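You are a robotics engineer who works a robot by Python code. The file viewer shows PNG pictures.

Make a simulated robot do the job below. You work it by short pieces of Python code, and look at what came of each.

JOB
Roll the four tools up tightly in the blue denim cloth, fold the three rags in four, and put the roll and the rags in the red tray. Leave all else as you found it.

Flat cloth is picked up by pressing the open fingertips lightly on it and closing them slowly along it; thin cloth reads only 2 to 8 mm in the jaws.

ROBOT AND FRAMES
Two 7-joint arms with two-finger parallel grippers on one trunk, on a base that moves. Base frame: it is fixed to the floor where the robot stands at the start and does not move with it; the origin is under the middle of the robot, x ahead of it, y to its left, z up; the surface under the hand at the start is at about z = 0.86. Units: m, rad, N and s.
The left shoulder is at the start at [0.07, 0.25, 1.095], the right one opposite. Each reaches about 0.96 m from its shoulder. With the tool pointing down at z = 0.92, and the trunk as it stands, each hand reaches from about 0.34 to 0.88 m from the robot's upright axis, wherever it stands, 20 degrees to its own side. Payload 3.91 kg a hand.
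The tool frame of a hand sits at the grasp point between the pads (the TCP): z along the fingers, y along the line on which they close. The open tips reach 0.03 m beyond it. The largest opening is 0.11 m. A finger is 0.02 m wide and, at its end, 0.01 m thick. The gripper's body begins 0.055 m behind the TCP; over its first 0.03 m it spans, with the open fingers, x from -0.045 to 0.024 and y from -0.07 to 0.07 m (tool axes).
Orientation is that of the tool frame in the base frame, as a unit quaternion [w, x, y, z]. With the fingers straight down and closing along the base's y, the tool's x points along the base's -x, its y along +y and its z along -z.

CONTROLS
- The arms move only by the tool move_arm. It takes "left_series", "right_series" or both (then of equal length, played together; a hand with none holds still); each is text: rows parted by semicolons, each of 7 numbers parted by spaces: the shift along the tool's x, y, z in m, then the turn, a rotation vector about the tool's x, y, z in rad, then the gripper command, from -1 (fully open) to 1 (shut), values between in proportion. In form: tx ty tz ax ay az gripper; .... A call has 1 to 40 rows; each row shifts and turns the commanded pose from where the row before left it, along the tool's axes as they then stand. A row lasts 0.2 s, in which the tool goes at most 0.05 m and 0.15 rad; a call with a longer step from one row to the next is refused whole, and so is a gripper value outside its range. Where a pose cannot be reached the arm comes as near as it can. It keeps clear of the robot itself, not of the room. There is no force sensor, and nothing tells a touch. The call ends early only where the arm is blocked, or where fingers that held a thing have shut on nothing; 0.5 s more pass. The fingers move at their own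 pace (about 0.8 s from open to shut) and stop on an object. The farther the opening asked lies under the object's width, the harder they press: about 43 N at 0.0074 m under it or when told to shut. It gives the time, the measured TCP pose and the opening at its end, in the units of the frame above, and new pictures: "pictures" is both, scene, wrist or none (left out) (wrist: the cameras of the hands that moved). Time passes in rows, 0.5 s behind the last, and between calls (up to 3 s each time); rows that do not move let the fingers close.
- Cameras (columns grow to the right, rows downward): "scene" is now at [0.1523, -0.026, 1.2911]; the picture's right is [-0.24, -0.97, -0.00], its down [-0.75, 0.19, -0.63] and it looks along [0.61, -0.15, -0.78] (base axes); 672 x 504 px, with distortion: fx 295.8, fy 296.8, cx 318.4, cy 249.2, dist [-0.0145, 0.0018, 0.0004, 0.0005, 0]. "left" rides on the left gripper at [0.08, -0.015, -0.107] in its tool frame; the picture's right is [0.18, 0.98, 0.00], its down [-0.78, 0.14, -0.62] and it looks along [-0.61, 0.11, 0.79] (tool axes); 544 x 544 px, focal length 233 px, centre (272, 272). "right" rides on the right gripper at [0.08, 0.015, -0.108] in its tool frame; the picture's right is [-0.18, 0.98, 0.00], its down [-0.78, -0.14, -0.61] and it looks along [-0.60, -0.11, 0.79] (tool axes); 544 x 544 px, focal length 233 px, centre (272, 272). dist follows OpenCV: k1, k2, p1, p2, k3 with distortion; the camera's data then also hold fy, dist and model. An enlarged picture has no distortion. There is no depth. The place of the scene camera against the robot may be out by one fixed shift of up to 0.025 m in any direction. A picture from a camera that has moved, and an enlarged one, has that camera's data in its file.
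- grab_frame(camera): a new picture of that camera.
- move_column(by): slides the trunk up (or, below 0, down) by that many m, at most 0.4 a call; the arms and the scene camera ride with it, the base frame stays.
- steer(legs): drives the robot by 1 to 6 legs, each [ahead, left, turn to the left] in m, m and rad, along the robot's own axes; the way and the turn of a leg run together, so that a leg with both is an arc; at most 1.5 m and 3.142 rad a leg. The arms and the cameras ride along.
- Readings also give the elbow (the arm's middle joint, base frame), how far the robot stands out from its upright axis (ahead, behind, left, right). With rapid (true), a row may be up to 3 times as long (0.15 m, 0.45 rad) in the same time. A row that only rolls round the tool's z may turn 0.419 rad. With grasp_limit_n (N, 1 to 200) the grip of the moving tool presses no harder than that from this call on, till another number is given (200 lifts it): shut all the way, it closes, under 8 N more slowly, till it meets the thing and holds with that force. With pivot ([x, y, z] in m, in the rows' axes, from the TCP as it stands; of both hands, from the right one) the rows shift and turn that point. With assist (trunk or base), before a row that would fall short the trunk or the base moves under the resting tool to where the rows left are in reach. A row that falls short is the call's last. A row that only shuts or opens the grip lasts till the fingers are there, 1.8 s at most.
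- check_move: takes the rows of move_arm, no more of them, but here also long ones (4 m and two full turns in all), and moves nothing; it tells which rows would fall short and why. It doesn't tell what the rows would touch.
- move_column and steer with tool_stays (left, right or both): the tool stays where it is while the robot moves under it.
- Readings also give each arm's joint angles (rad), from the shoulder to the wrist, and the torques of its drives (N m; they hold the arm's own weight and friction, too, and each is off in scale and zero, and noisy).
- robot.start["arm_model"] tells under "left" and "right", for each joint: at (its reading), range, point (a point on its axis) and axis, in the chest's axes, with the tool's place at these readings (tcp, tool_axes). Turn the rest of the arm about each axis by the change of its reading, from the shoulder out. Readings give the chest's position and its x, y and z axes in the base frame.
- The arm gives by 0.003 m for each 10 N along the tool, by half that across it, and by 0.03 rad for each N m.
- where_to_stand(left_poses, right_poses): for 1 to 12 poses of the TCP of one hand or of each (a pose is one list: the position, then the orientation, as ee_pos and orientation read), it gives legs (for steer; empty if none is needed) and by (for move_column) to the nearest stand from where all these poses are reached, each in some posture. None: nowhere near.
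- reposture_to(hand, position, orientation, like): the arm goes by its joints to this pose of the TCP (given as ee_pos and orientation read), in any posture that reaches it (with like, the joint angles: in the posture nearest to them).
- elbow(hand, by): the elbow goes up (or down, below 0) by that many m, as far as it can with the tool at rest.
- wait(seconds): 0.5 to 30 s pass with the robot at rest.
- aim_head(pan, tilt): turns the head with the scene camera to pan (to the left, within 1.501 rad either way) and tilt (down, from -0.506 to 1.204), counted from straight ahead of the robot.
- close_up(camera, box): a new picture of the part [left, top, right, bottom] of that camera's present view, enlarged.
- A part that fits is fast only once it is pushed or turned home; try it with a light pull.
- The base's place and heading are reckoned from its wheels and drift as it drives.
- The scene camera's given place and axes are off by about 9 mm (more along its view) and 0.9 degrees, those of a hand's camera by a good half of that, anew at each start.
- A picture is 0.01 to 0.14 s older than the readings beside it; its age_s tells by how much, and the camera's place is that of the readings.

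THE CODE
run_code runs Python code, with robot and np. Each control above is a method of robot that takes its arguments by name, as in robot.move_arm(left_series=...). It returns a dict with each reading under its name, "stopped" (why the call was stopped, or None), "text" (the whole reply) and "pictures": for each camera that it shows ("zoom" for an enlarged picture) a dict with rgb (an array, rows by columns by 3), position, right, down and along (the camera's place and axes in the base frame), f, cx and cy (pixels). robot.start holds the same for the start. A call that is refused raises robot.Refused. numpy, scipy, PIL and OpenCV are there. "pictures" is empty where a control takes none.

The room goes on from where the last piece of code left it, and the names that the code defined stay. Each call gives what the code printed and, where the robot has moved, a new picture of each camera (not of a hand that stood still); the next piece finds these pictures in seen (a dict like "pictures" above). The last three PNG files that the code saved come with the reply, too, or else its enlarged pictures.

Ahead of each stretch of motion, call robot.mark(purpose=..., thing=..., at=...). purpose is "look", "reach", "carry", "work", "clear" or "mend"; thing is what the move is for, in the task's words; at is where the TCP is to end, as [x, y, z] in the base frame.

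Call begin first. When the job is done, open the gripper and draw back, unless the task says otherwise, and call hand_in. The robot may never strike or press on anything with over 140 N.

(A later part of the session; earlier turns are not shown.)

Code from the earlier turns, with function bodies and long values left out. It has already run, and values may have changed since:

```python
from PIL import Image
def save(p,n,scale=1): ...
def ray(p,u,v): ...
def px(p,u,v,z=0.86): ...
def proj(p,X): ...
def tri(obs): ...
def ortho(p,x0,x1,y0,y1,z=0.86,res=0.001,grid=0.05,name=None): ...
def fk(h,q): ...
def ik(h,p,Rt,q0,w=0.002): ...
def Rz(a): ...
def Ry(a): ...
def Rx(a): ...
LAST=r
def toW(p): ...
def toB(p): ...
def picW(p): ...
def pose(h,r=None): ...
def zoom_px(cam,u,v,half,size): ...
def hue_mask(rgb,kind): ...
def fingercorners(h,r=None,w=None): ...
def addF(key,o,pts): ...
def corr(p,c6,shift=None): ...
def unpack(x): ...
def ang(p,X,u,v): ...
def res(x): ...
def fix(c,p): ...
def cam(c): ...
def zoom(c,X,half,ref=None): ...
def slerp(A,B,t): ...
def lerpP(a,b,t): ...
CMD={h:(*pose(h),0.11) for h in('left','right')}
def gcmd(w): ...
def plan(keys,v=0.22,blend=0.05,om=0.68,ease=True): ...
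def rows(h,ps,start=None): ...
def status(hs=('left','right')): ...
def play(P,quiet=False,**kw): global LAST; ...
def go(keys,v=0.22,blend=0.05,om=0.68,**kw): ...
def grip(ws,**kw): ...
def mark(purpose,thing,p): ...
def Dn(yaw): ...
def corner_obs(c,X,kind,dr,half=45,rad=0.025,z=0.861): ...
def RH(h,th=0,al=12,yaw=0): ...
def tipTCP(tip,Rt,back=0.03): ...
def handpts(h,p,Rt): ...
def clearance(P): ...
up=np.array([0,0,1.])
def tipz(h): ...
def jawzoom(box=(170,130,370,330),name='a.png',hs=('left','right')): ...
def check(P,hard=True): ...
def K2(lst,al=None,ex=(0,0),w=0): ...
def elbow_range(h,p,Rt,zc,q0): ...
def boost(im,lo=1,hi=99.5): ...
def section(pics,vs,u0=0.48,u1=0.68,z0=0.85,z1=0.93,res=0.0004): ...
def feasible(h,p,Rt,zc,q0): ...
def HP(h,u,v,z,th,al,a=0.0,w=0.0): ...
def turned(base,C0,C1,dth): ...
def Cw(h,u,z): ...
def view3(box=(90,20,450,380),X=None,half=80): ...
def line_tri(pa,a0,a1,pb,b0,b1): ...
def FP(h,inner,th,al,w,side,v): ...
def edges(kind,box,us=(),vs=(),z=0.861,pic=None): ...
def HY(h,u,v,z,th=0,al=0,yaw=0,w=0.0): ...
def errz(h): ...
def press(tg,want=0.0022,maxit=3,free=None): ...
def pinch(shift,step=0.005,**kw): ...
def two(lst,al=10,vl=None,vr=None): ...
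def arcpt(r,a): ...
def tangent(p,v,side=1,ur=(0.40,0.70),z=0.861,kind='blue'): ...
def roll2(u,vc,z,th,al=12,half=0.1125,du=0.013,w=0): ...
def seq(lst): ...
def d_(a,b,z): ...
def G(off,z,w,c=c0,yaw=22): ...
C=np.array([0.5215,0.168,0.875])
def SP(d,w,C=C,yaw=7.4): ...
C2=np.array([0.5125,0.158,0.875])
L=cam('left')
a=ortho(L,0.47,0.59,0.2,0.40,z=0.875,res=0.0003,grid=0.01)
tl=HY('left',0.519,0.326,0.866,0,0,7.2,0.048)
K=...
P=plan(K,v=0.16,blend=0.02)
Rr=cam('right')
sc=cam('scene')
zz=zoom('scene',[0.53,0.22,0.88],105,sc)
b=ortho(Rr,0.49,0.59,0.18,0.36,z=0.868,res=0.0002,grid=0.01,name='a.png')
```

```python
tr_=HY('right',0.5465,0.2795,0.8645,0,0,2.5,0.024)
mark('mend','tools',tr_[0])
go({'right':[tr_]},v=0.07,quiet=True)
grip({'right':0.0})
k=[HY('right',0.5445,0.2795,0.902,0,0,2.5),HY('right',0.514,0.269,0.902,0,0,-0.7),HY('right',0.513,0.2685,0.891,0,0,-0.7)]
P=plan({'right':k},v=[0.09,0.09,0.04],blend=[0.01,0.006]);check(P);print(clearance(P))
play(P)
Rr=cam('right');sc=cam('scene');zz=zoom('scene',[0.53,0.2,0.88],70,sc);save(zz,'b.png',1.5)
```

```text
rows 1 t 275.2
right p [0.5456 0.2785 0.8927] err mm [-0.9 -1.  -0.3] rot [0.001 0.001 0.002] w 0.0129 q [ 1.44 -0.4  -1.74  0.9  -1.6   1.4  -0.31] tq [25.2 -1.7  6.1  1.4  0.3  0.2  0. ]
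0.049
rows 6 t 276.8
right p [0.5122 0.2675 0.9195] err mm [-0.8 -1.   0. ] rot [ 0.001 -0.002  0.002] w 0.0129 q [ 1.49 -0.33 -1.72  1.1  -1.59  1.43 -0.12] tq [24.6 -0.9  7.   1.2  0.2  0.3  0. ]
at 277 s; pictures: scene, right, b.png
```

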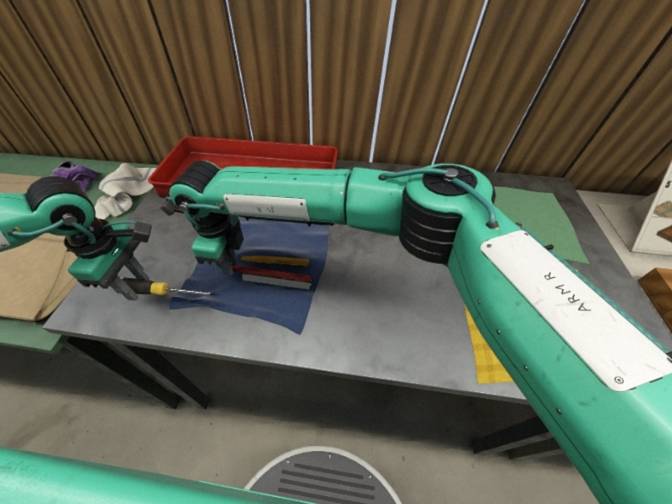

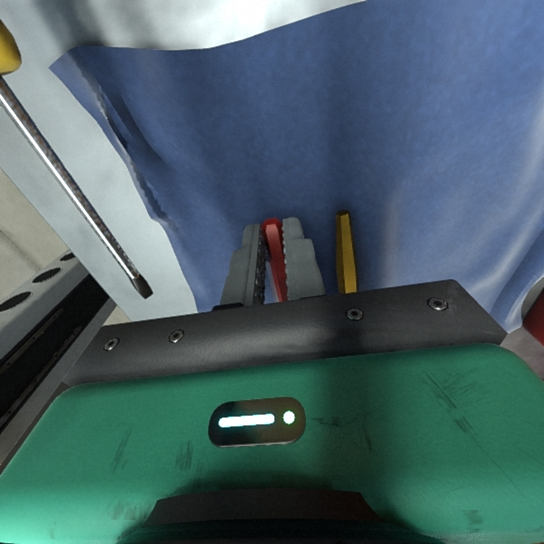

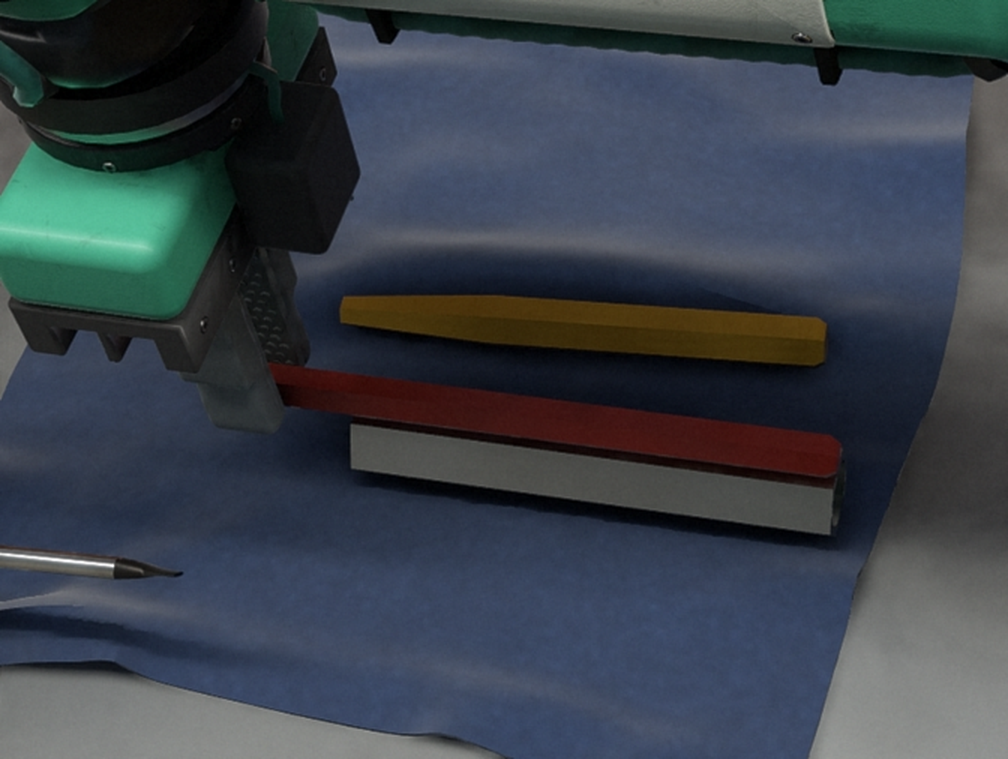

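```python
CMD['right']=(CMD['right'][0],CMD['right'][1],0.012)
tp=HY('right',0.5635,0.206,0.8648,0,0,2,0.028)
k=[HY('right',0.513,0.2685,0.891,0,0,-0.7,0.021),HY('right',0.514,0.2685,0.918,0,0,-0.7,0.022),HY('right',0.5635,0.206,0.91,0,0,2,0.028),tp]
P=plan({'right':k},v=[0.03,0.1,0.15,0.08],blend=[0,0.012,0.015]);check(P);print(clearance(P))
mark('mend','tools',tp[0])
play(P,quiet=True)
grip({'right':0.0})
k=[HY('right',0.562,0.205,0.872,0,0,1),HY('right',0.547,0.194,0.872,0,0,-6.5),HY('right',0.547,0.194,0.865,0,0,-6.5)]
go({'right':k},v=0.05,om=0.4,blend=0.003)
Rr=cam('right');sc=cam('scene');zz=zoom('scene',[0.53,0.2,0.88],70,sc);save(zz,'b.png',1.5)
```

```text
0.048
rows 1 t 279.5
right p [0.5623 0.2053 0.8931] err mm [-1.2 -0.7 -0.2] rot [ 0.004  0.004 -0.005] w 0.0169 q [ 1.46 -0.2  -1.74  1.13 -1.6   1.39 -0.26] tq [25.3 -1.2  6.5  1.2  0.3  0.3 -0. ]
rows 5 t 280.9
right p [0.5457 0.193  0.8932] err mm [-1.3 -1.  -0.3] rot [-0.    -0.003  0.   ] w 0.0169 q [ 1.47 -0.16 -1.74  1.24 -1.62  1.39 -0.05] tq [25.8 -0.8  7.2  1.6  0.4  0.3 -0.1]
at 281 s; pictures: scene, right, b.png
```

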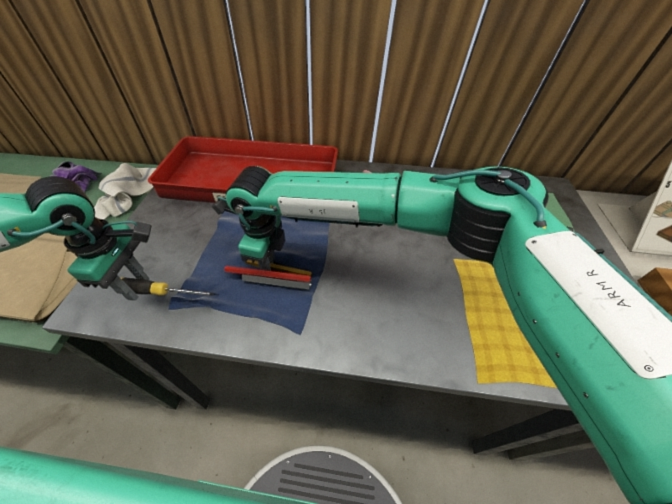

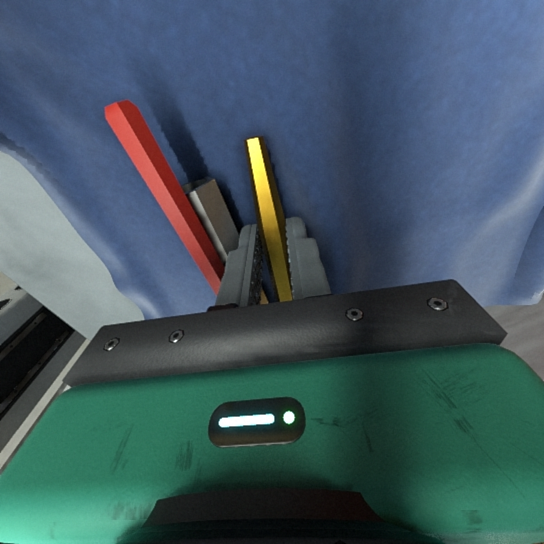

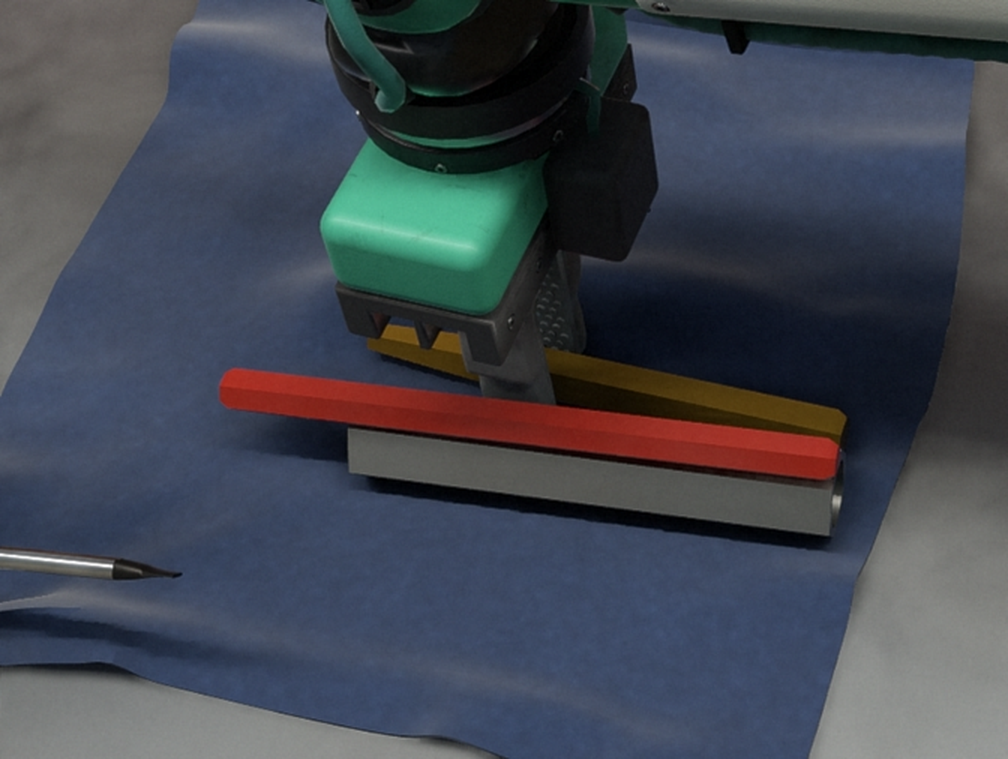

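```python
CMD['right']=(CMD['right'][0],CMD['right'][1],0.016)
K={'right':[HY('right',0.5505,0.1936,0.865,0,0,-6.5,0.024),HY('right',0.552,0.1936,0.925,0,2,-6.5,0.024),HY('right',0.47,0.13,0.925,0,6,-4,0.026),HY('right',0.425,0.112,0.895,0,6,-5,0.026),HY('right',0.425,0.112,0.895,0,6,-5,0.026)],
   'left':[CMD['left'],HY('left',0.43,0.43,0.92,0,5,0),HY('left',0.51,0.37,0.925,0,2,0),HY('left',0.537,0.311,0.895,0,0,-1),HY('left',0.536,0.309,0.870,0,0,-1)]}
P=plan(K,v=[0.03,0.12,0.16,0.12,0.06],blend=[0,0.02,0.02,0.008]);check(P);print(clearance(P))
mark('mend','tools',K['left'][-1][0])
play(P)
L=cam('left');Rr=cam('right')
sc=cam('scene');zz=zoom('scene',[0.53,0.22,0.88],105,sc);save(zz,'b.png',1.5)
a=ortho(L,0.47,0.59,0.17,0.40,z=0.878,res=0.00025,grid=0.01,name='a.png')
```

```text
0.054
rows 13 t 283.9
right p [0.4226 0.1083 0.9233] err mm [-2.1 -0.6 -0. ] rot [0.002 0.001 0.002] w 0.0239 q [ 1.51  0.12 -1.73  1.88 -1.72  1.33  0.29] tq [22.4  0.4  7.5  1.4  0.3  0.1 -0. ]
left p [0.5353 0.3078 0.9061] err mm [-0.7 -1.2  1.6] rot [-0.014  0.001 -0.001] w 0.0331 q [ 1.77  0.97 -2.09  1.93 -1.58  1.19 -0.66] tq [16.8 -2.5  7.9 -1.6 -0.4  0.   0.2]
at 284 s; pictures: scene, right, left, b.png, a.png
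```

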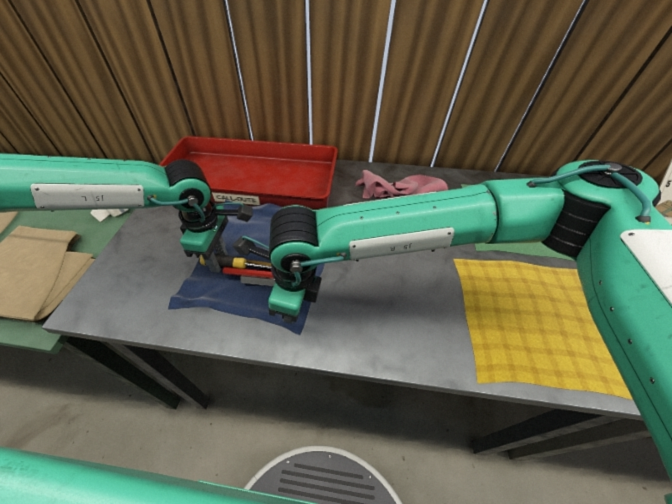

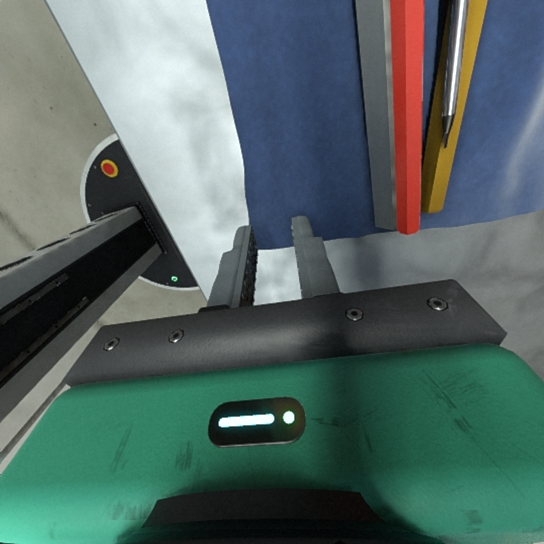

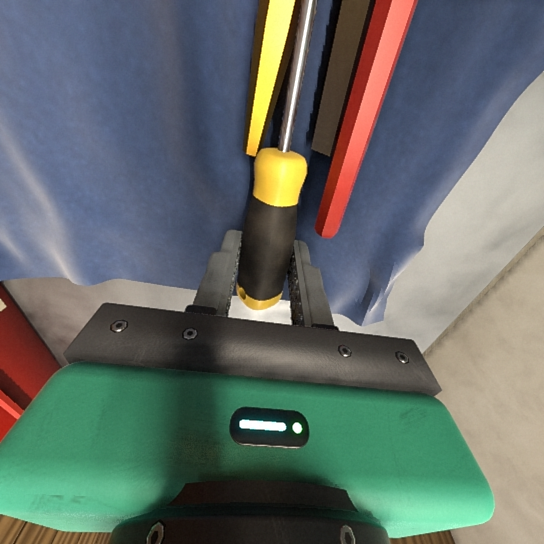

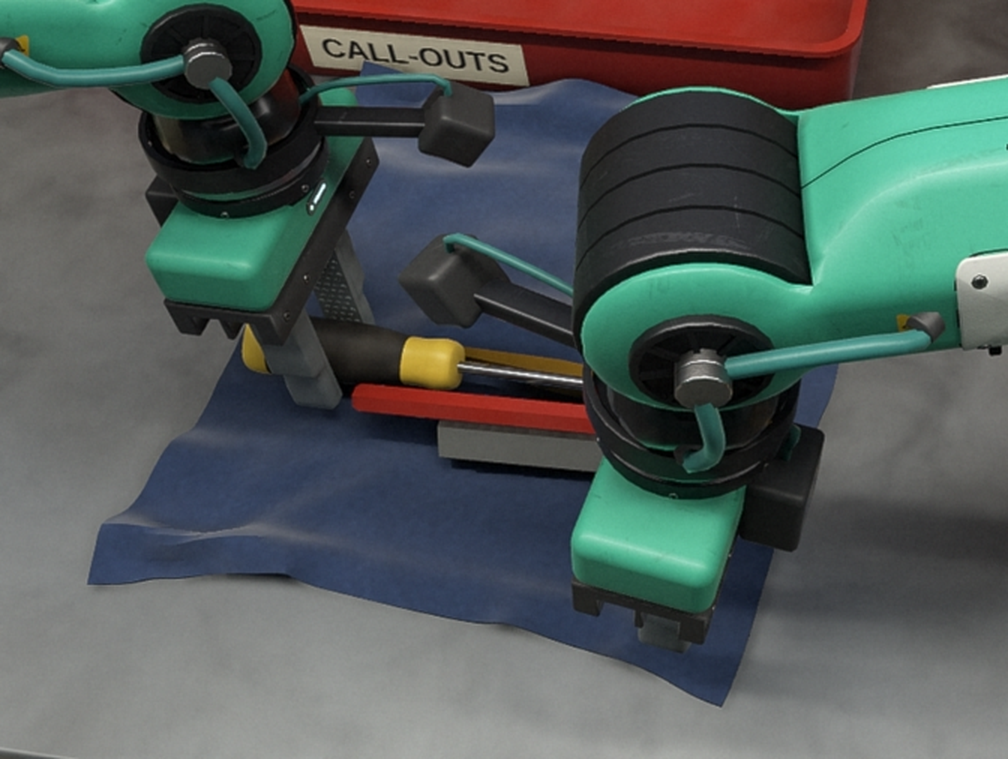

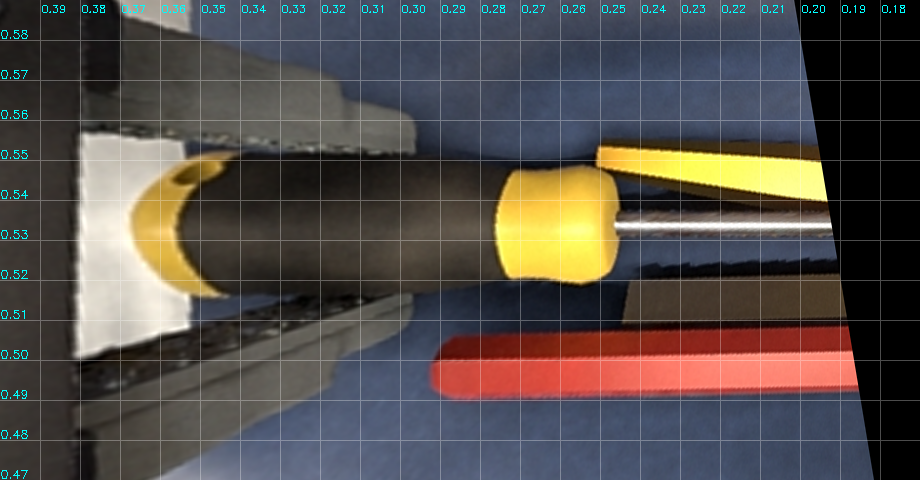

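```python
go({'left':[HY('left',0.529,0.3085,0.869,0,0,0.3),HY('left',0.5275,0.3085,0.867,0,0,0.3)]},v=0.03,blend=0.002,quiet=True)
CMD['left']=(CMD['left'][0],CMD['left'][1],0.032)
k=[HY('left',0.5275,0.3085,0.867,0,0,0.3,0.043),HY('left',0.5275,0.318,0.915,0,2,0.3,0.043),HY('left',0.45,0.34,0.915,0,6,0,0.028),HY('left',0.434,0.345,0.895,0,6,2,0.026)]
P=plan({'left':k},v=[0.03,0.12,0.16,0.12],blend=[0,0.02,0.015]);check(P);print(clearance(P))
mark('reach','blue denim cloth',k[-1][0])
play(P)
L=cam('left');Rr=cam('right')
sc=cam('scene');zz=zoom('scene',[0.53,0.22,0.88],105,sc);save(zz,'b.png',1.5)
a=ortho(L,0.38,0.60,0.04,0.42,z=0.862,res=0.0005,grid=0.02)
b=ortho(Rr,0.38,0.60,0.04,0.42,z=0.862,res=0.0005,grid=0.02)
Image.fromarray(np.hstack([a,b])).save('a.png')
```

```text
0.056
rows 8 t 287.0
left p [0.4333 0.3469 0.9294] err mm [-0.6 -1.2  0.1] rot [-0.001 -0.004 -0.   ] w 0.0272 q [ 1.83  1.3  -2.09  2.22 -1.62  1.22 -0.64] tq [11.3 -3.   8.1 -0.6 -0.3 -0.2  0.2]
at 287 s; pictures: scene, left, b.png, a.png
```

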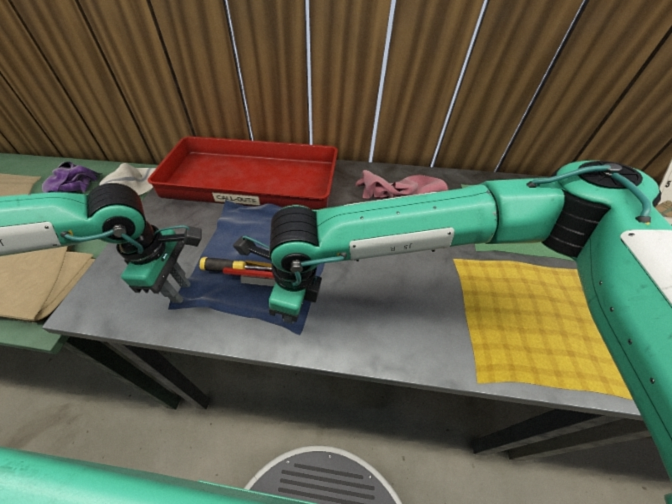

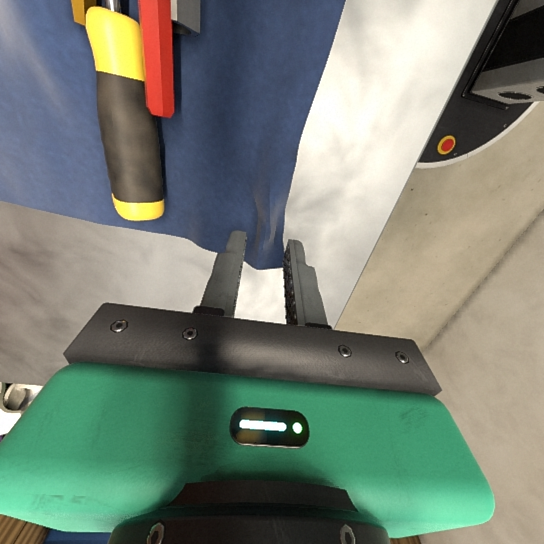

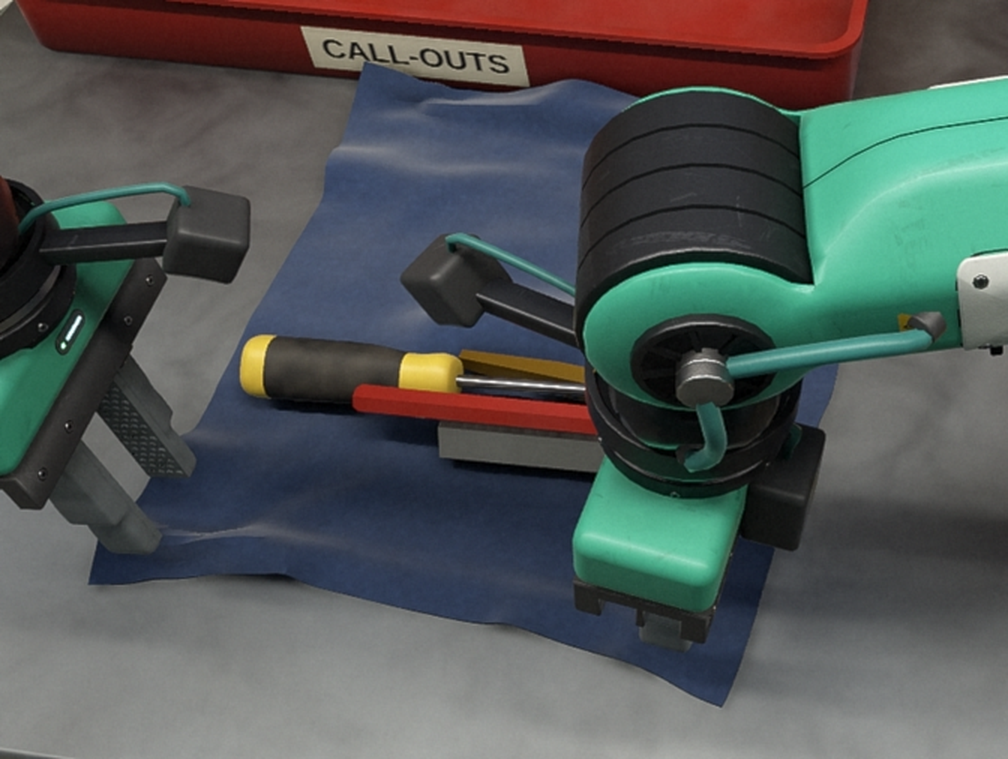

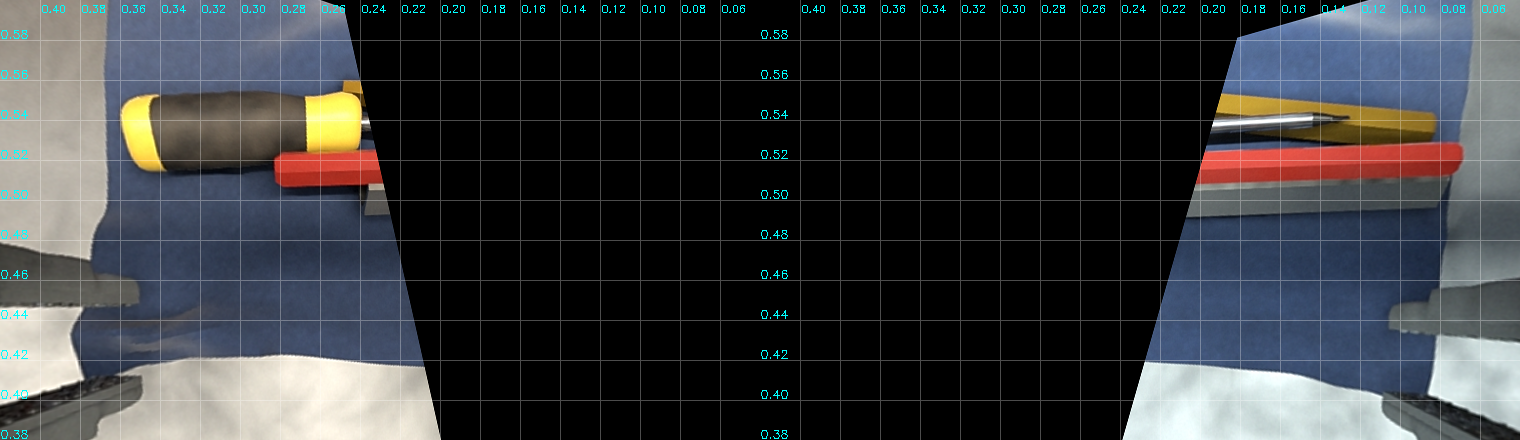

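```python
tg={'left':HY('left',0.437,0.345,0.860,0,6,2,0.024),'right':HY('right',0.426,0.112,0.861,0,6,-5,0.024)}
mark('work','blue denim cloth',tg['right'][0])
press(tg)
pinch({'left':[1,0.035,0],'right':[0.996,-0.087,0]})
assert LAST['left_width']>0.0004 and LAST['right_width']>0.0004
K={'left':[HY('left',0.453,0.345,0.885,0,6,2),HY('left',0.48,0.342,0.922,-10,6,1),HY('left',0.52,0.339,0.932,-25,6,0),HY('left',0.547,0.337,0.912,-38,6,0)],
   'right':[HY('right',0.441,0.111,0.883,0,6,-4),HY('right',0.462,0.108,0.914,-10,6,-2),HY('right',0.497,0.104,0.926,-25,6,0),HY('right',0.522,0.102,0.913,-38,6,0)]}
P=plan(K,v=0.09,blend=0.015);check(P);print(clearance(P))
play(P)
L=cam('left');Rr=cam('right')
sc=cam('scene');zz=zoom('scene',[0.53,0.22,0.88],105,sc);save(zz,'b.png',1.5)
```

```text
held back mm {'left': np.float64(1.2), 'right': np.float64(1.0)} {'left': array([0.4358, 0.3441, 0.8658]), 'right': array([0.4239, 0.1121, 0.8605])}
held back mm {'left': np.float64(1.8), 'right': np.float64(2.1)} {'left': array([0.436 , 0.3439, 0.8654]), 'right': array([0.424 , 0.1121, 0.8604])}
rows 6 t 290.0
left p [0.4482 0.3473 0.8959] err mm [-0.7 -1.2  2.6] rot [-0.002 -0.003 -0.   ] w 0.0067 q [ 1.78  1.25 -2.14  2.15 -1.66  1.14 -0.65] tq [11.2 -2.9  7.5 -1.2 -0.4 -0.5  0.2]
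right p [0.436  0.1076 0.8901] err mm [-1.7 -0.3  2. ] rot [ 0.002  0.006 -0.001] w 0.0027 q [ 1.48  0.12 -1.78  1.83 -1.74  1.28  0.25] tq [22.3  1.   5.4  1.4  0.1  0.5  0. ]
0.059
rows 10 t 292.6
left p [0.5645 0.339  0.9408] err mm [-0.9 -1.1  0.8] rot [-0.002 -0.    -0.002] w 0.0067 q [ 1.71  0.77 -2.08  1.37 -0.96  1.72 -1.04] tq [23.  -1.4  8.  -3.6 -0.1  0.2  0.2]
right p [0.5389 0.0981 0.9344] err mm [-1.5 -0.8 -0.6] rot [ 0.002  0.002 -0.002] w 0.0027 q [ 1.39  0.04 -1.57  1.13 -1.1   1.69 -0.43] tq [27.4 -0.8  6.6  2.7  0.8  0.7 -0. ]
at 293 s; pictures: scene, right, left, b.png
```

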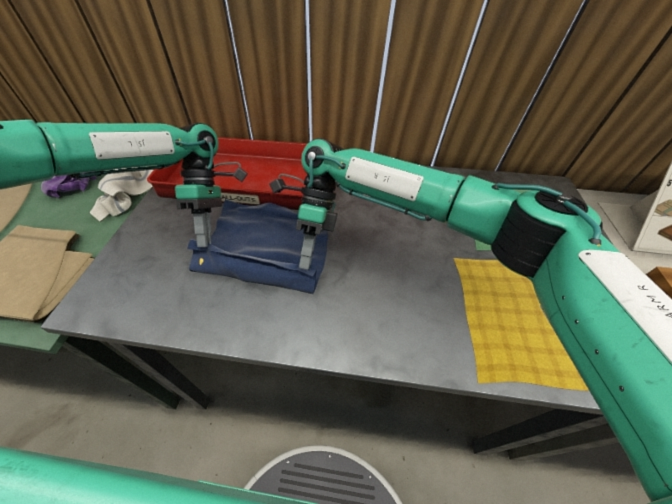

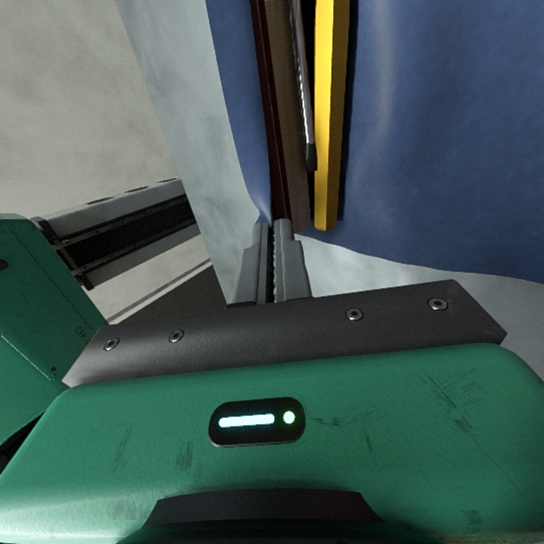

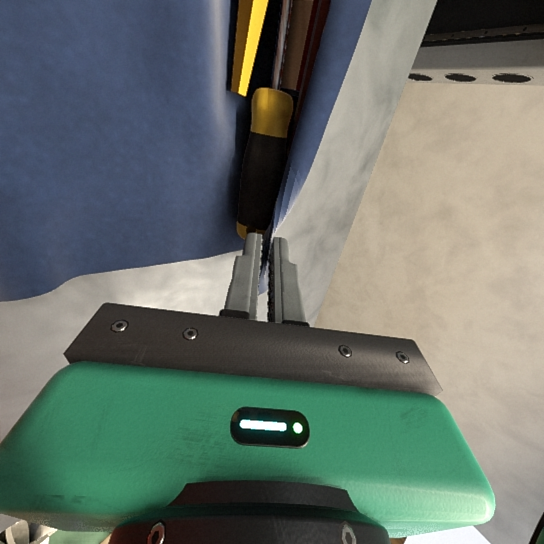

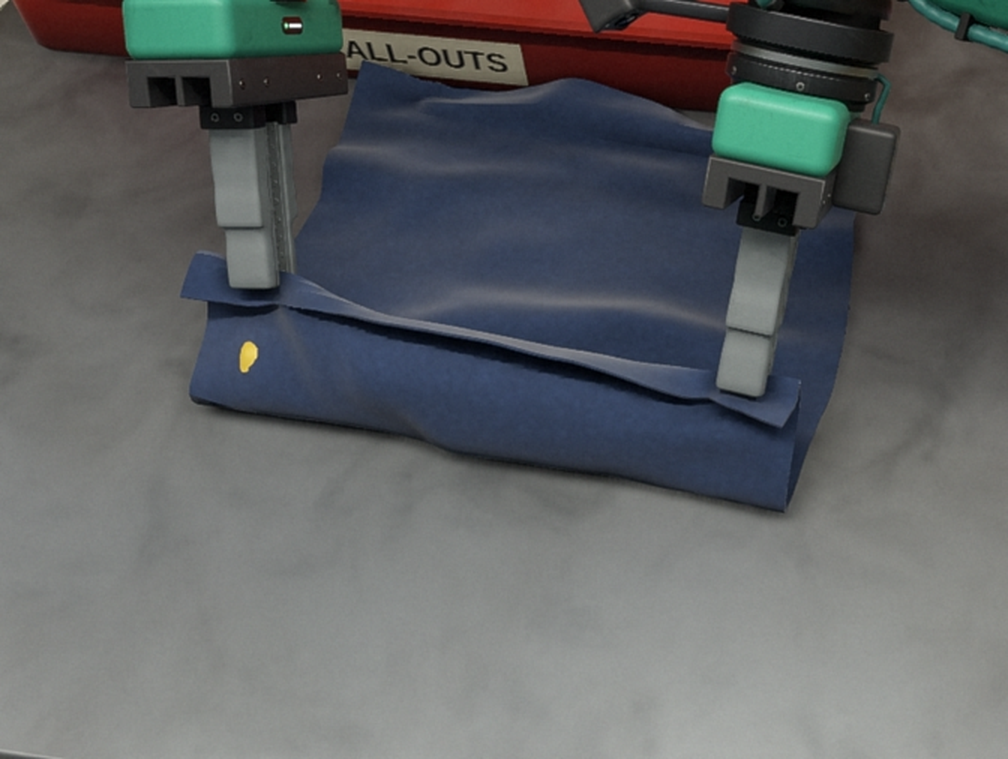

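```python
K={'left':[HY('left',0.561,0.336,0.897,-42,6,0),HY('left',0.567,0.336,0.882,-42,6,0)],
   'right':[HY('right',0.542,0.102,0.905,-42,6,0),HY('right',0.556,0.102,0.892,-42,6,0)]}
P=plan(K,v=0.045,blend=0.008);check(P);print(clearance(P))
mark('work','blue denim cloth',K['right'][-1][0])
play(P)
Z=jawzoom(box=(150,20,390,260));Image.fromarray(np.hstack([boost(z['rgb']) for z in Z])).save('a.png')
sc=cam('scene');zz=zoom('scene',[0.53,0.22,0.88],95,sc);save(zz,'b.png',1.5)
```

```text
0.057
rows 6 t 294.3
left p [0.5869 0.3381 0.9099] err mm [-0.1 -1.   1.2] rot [-0.002 -0.003 -0.001] w 0.0067 q [ 1.62  0.68 -2.07  1.19 -0.94  1.77 -1.12] tq [23.8 -0.4  7.5 -4.  -0.2  0.2  0.2]
right p [0.5737 0.0983 0.9125] err mm [-2.2 -0.6 -0.2] rot [ 0.001  0.    -0.002] w 0.0027 q [ 1.36 -0.05 -1.58  0.87 -1.08  1.78 -0.57] tq [28.2 -0.8  5.1  3.   0.7  0.6 -0. ]
at 296 s; pictures: scene, right, left, a.png, b.png
```

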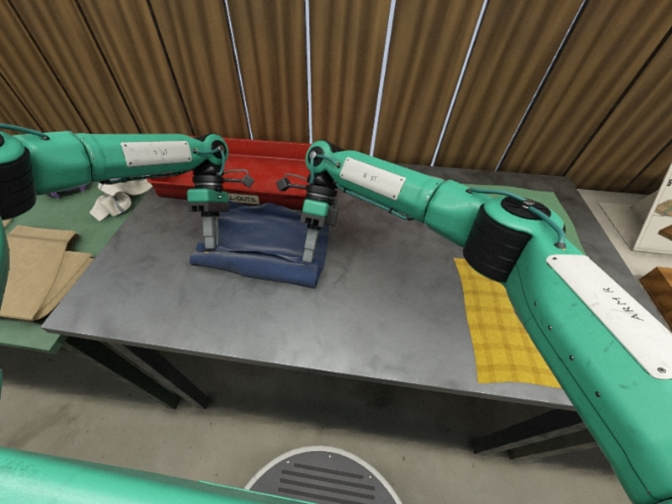

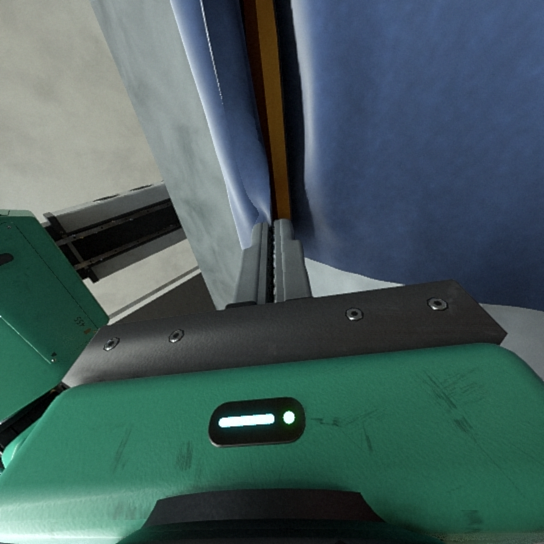

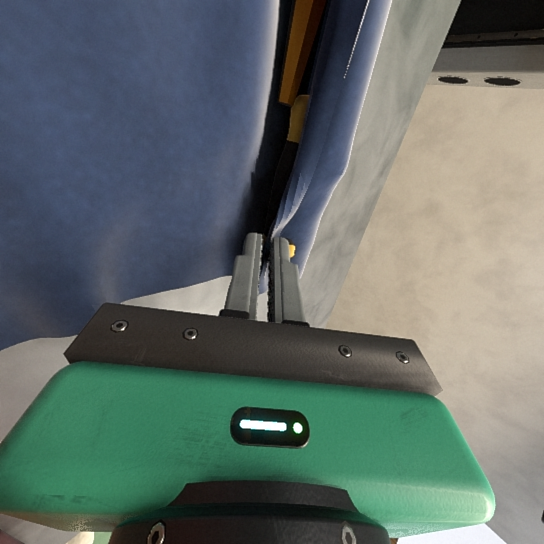

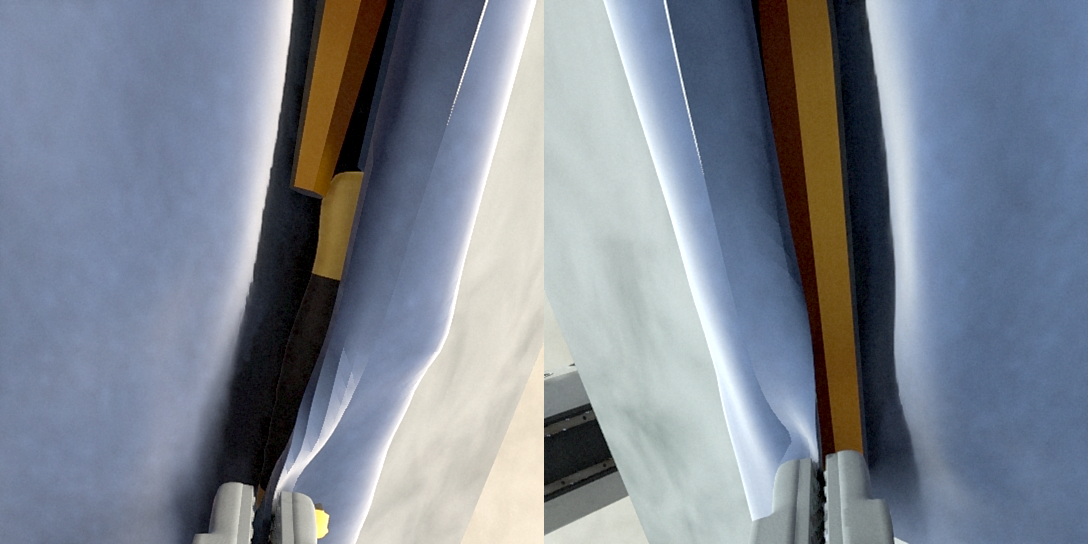

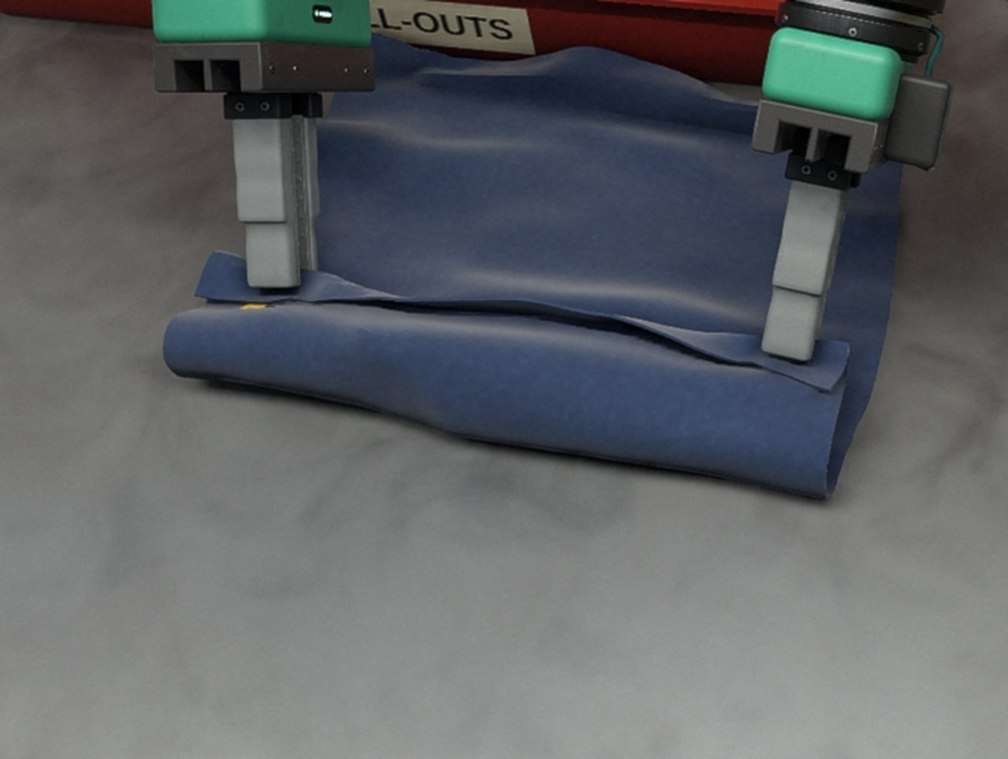

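```python
K={'left':[HY('left',0.574,0.336,0.879,-42,6,0)],'right':[HY('right',0.573,0.102,0.881,-40,6,0)]}
mark('work','blue denim cloth',K['right'][-1][0])
go(K,v=0.04,quiet=True)
CMD['left']=(CMD['left'][0],CMD['left'][1],0.005)
K={'left':[HY('left',0.576,0.336,0.882,-40,6,0,0.016),HY('left',0.60,0.336,0.90,-32,6,0,0.022),HY('left',0.625,0.336,0.935,-15,6,0,0.026)],
   'right':[HY('right',0.575,0.102,0.884,-38,6,0,0.014),HY('right',0.60,0.102,0.902,-30,6,0,0.022),HY('right',0.625,0.10,0.935,-12,6,0,0.026)]}
P=plan(K,v=[0.025,0.07,0.12],blend=[0,0.012]);check(P);print(clearance(P))
mark('clear','blue denim cloth',K['right'][-1][0])
play(P)
L=cam('left');Rr=cam('right')
save(L,'l.png',1.4);save(Rr,'r.png',1.4)
sc=cam('scene');zz=zoom('scene',[0.56,0.22,0.88],95,sc);save(zz,'b.png',1.5)
```

```text
0.057
rows 8 t 299.4
left p [0.6324 0.3387 0.9689] err mm [-0.3 -0.4  0.6] rot [-0.001 -0.     0.001] w 0.0256 q [ 1.78  0.79 -2.03  1.4  -1.14  1.47 -1.05] tq [22.  -2.2  9.  -3.9  0.1  0.1  0.2]
right p [0.6293 0.0959 0.9624] err mm [-1.9 -0.9 -0.3] rot [0.001 0.    0.002] w 0.0253 q [ 1.53  0.04 -1.63  1.12 -1.35  1.5  -0.5 ] tq [29.3  0.8  6.5  1.5  0.5  0.2  0.1]
at 299 s; pictures: scene, right, left, l.png, r.png, b.png
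```

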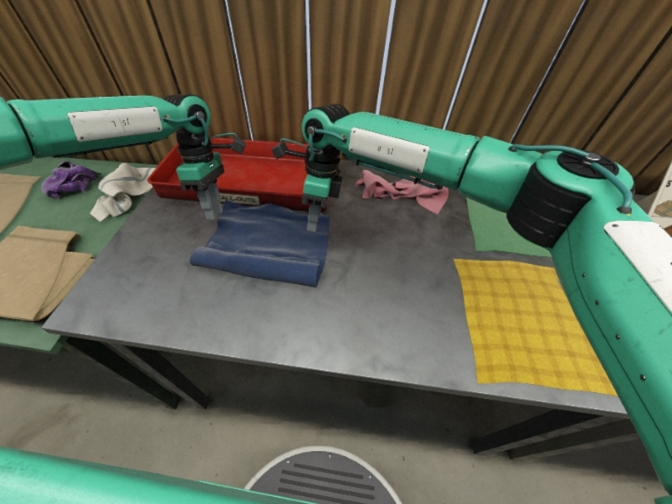

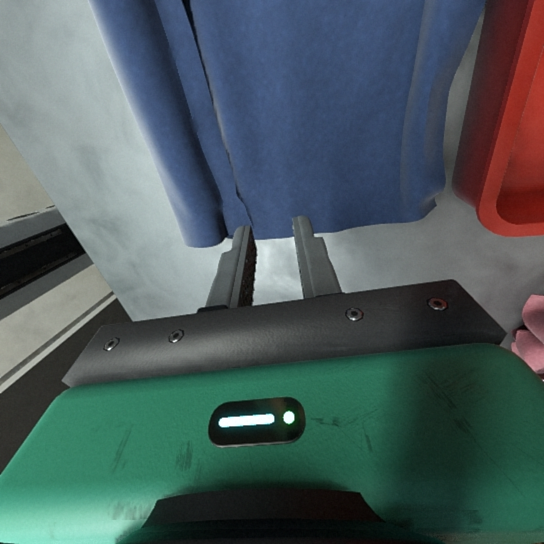

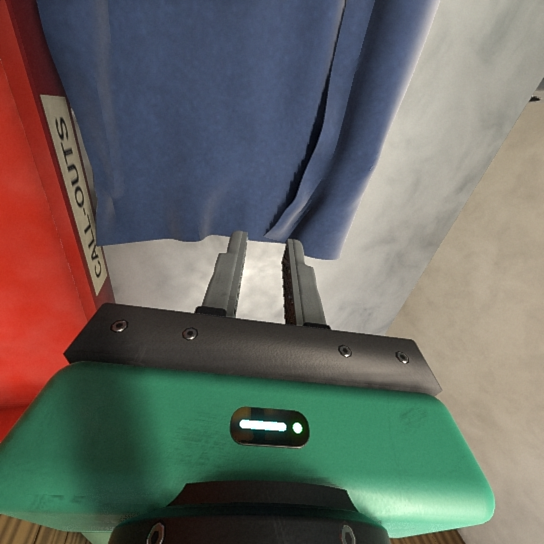

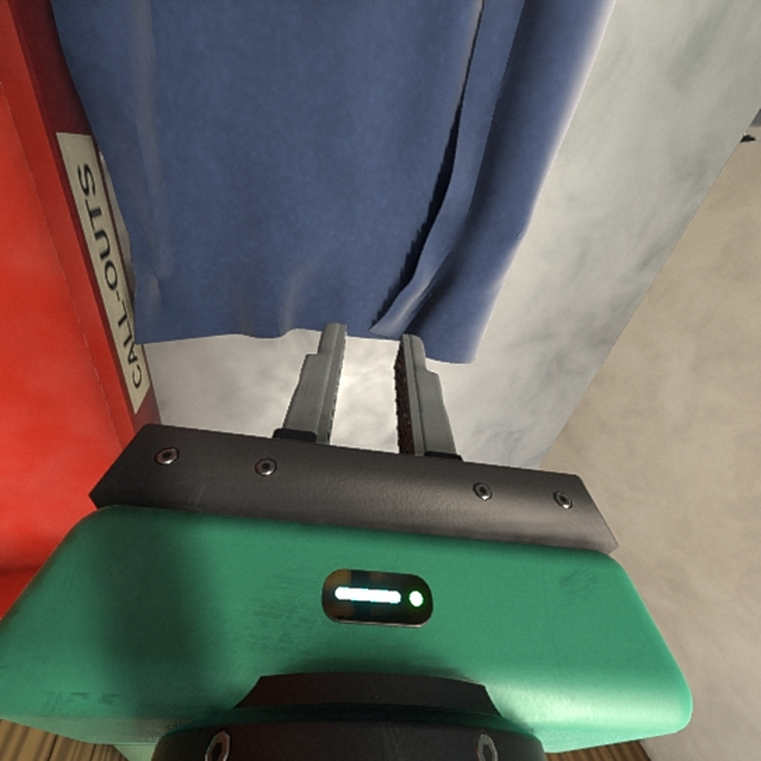

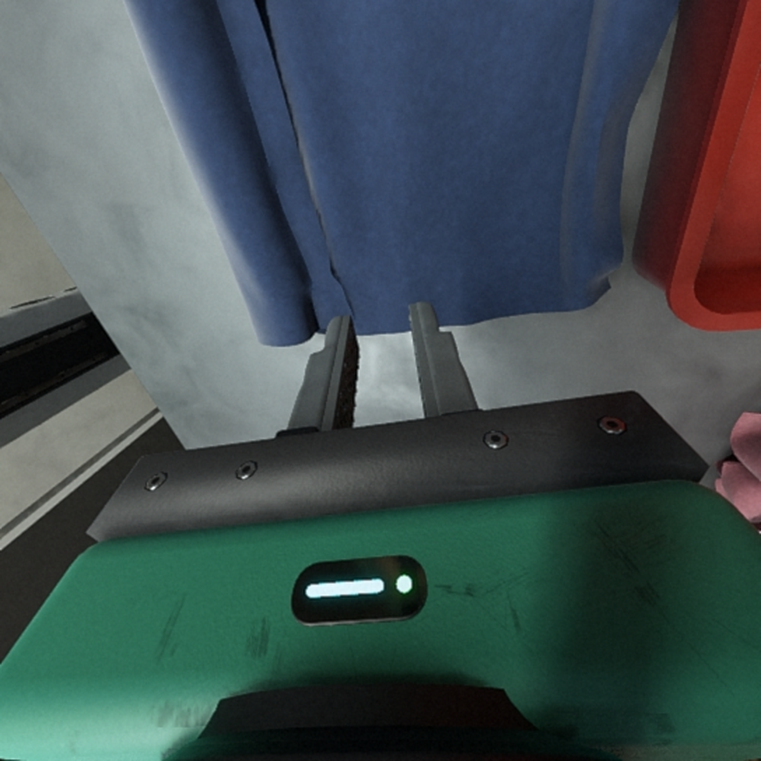

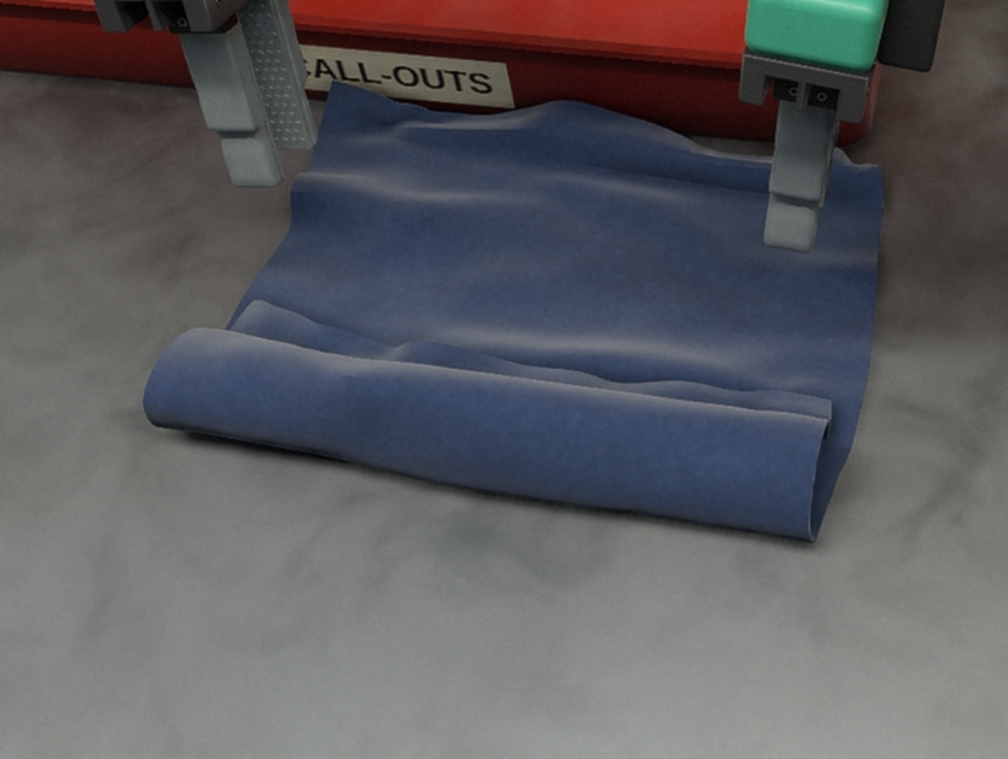

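```python
a=ortho(L,0.48,0.78,0.04,0.42,z=0.864,res=0.0005,grid=0.02)
b=ortho(Rr,0.48,0.78,0.04,0.42,z=0.864,res=0.0005,grid=0.02)
Image.fromarray(boost(np.hstack([a,b]))).save('a.png')
a=ortho(zz,0.48,0.80,0.04,0.42,z=0.864,res=0.0004,grid=0.02);Image.fromarray(boost(a)).save('c.png')
o=section([L,sc,Rr,sc],[0.30,0.30,0.14,0.14],u0=0.46,u1=0.62)
Image.fromarray(np.vstack([np.hstack(o[:2]),np.hstack(o[2:])])).save('b.png')
```

```text
at 299 s; pictures: a.png, c.png, b.png
```

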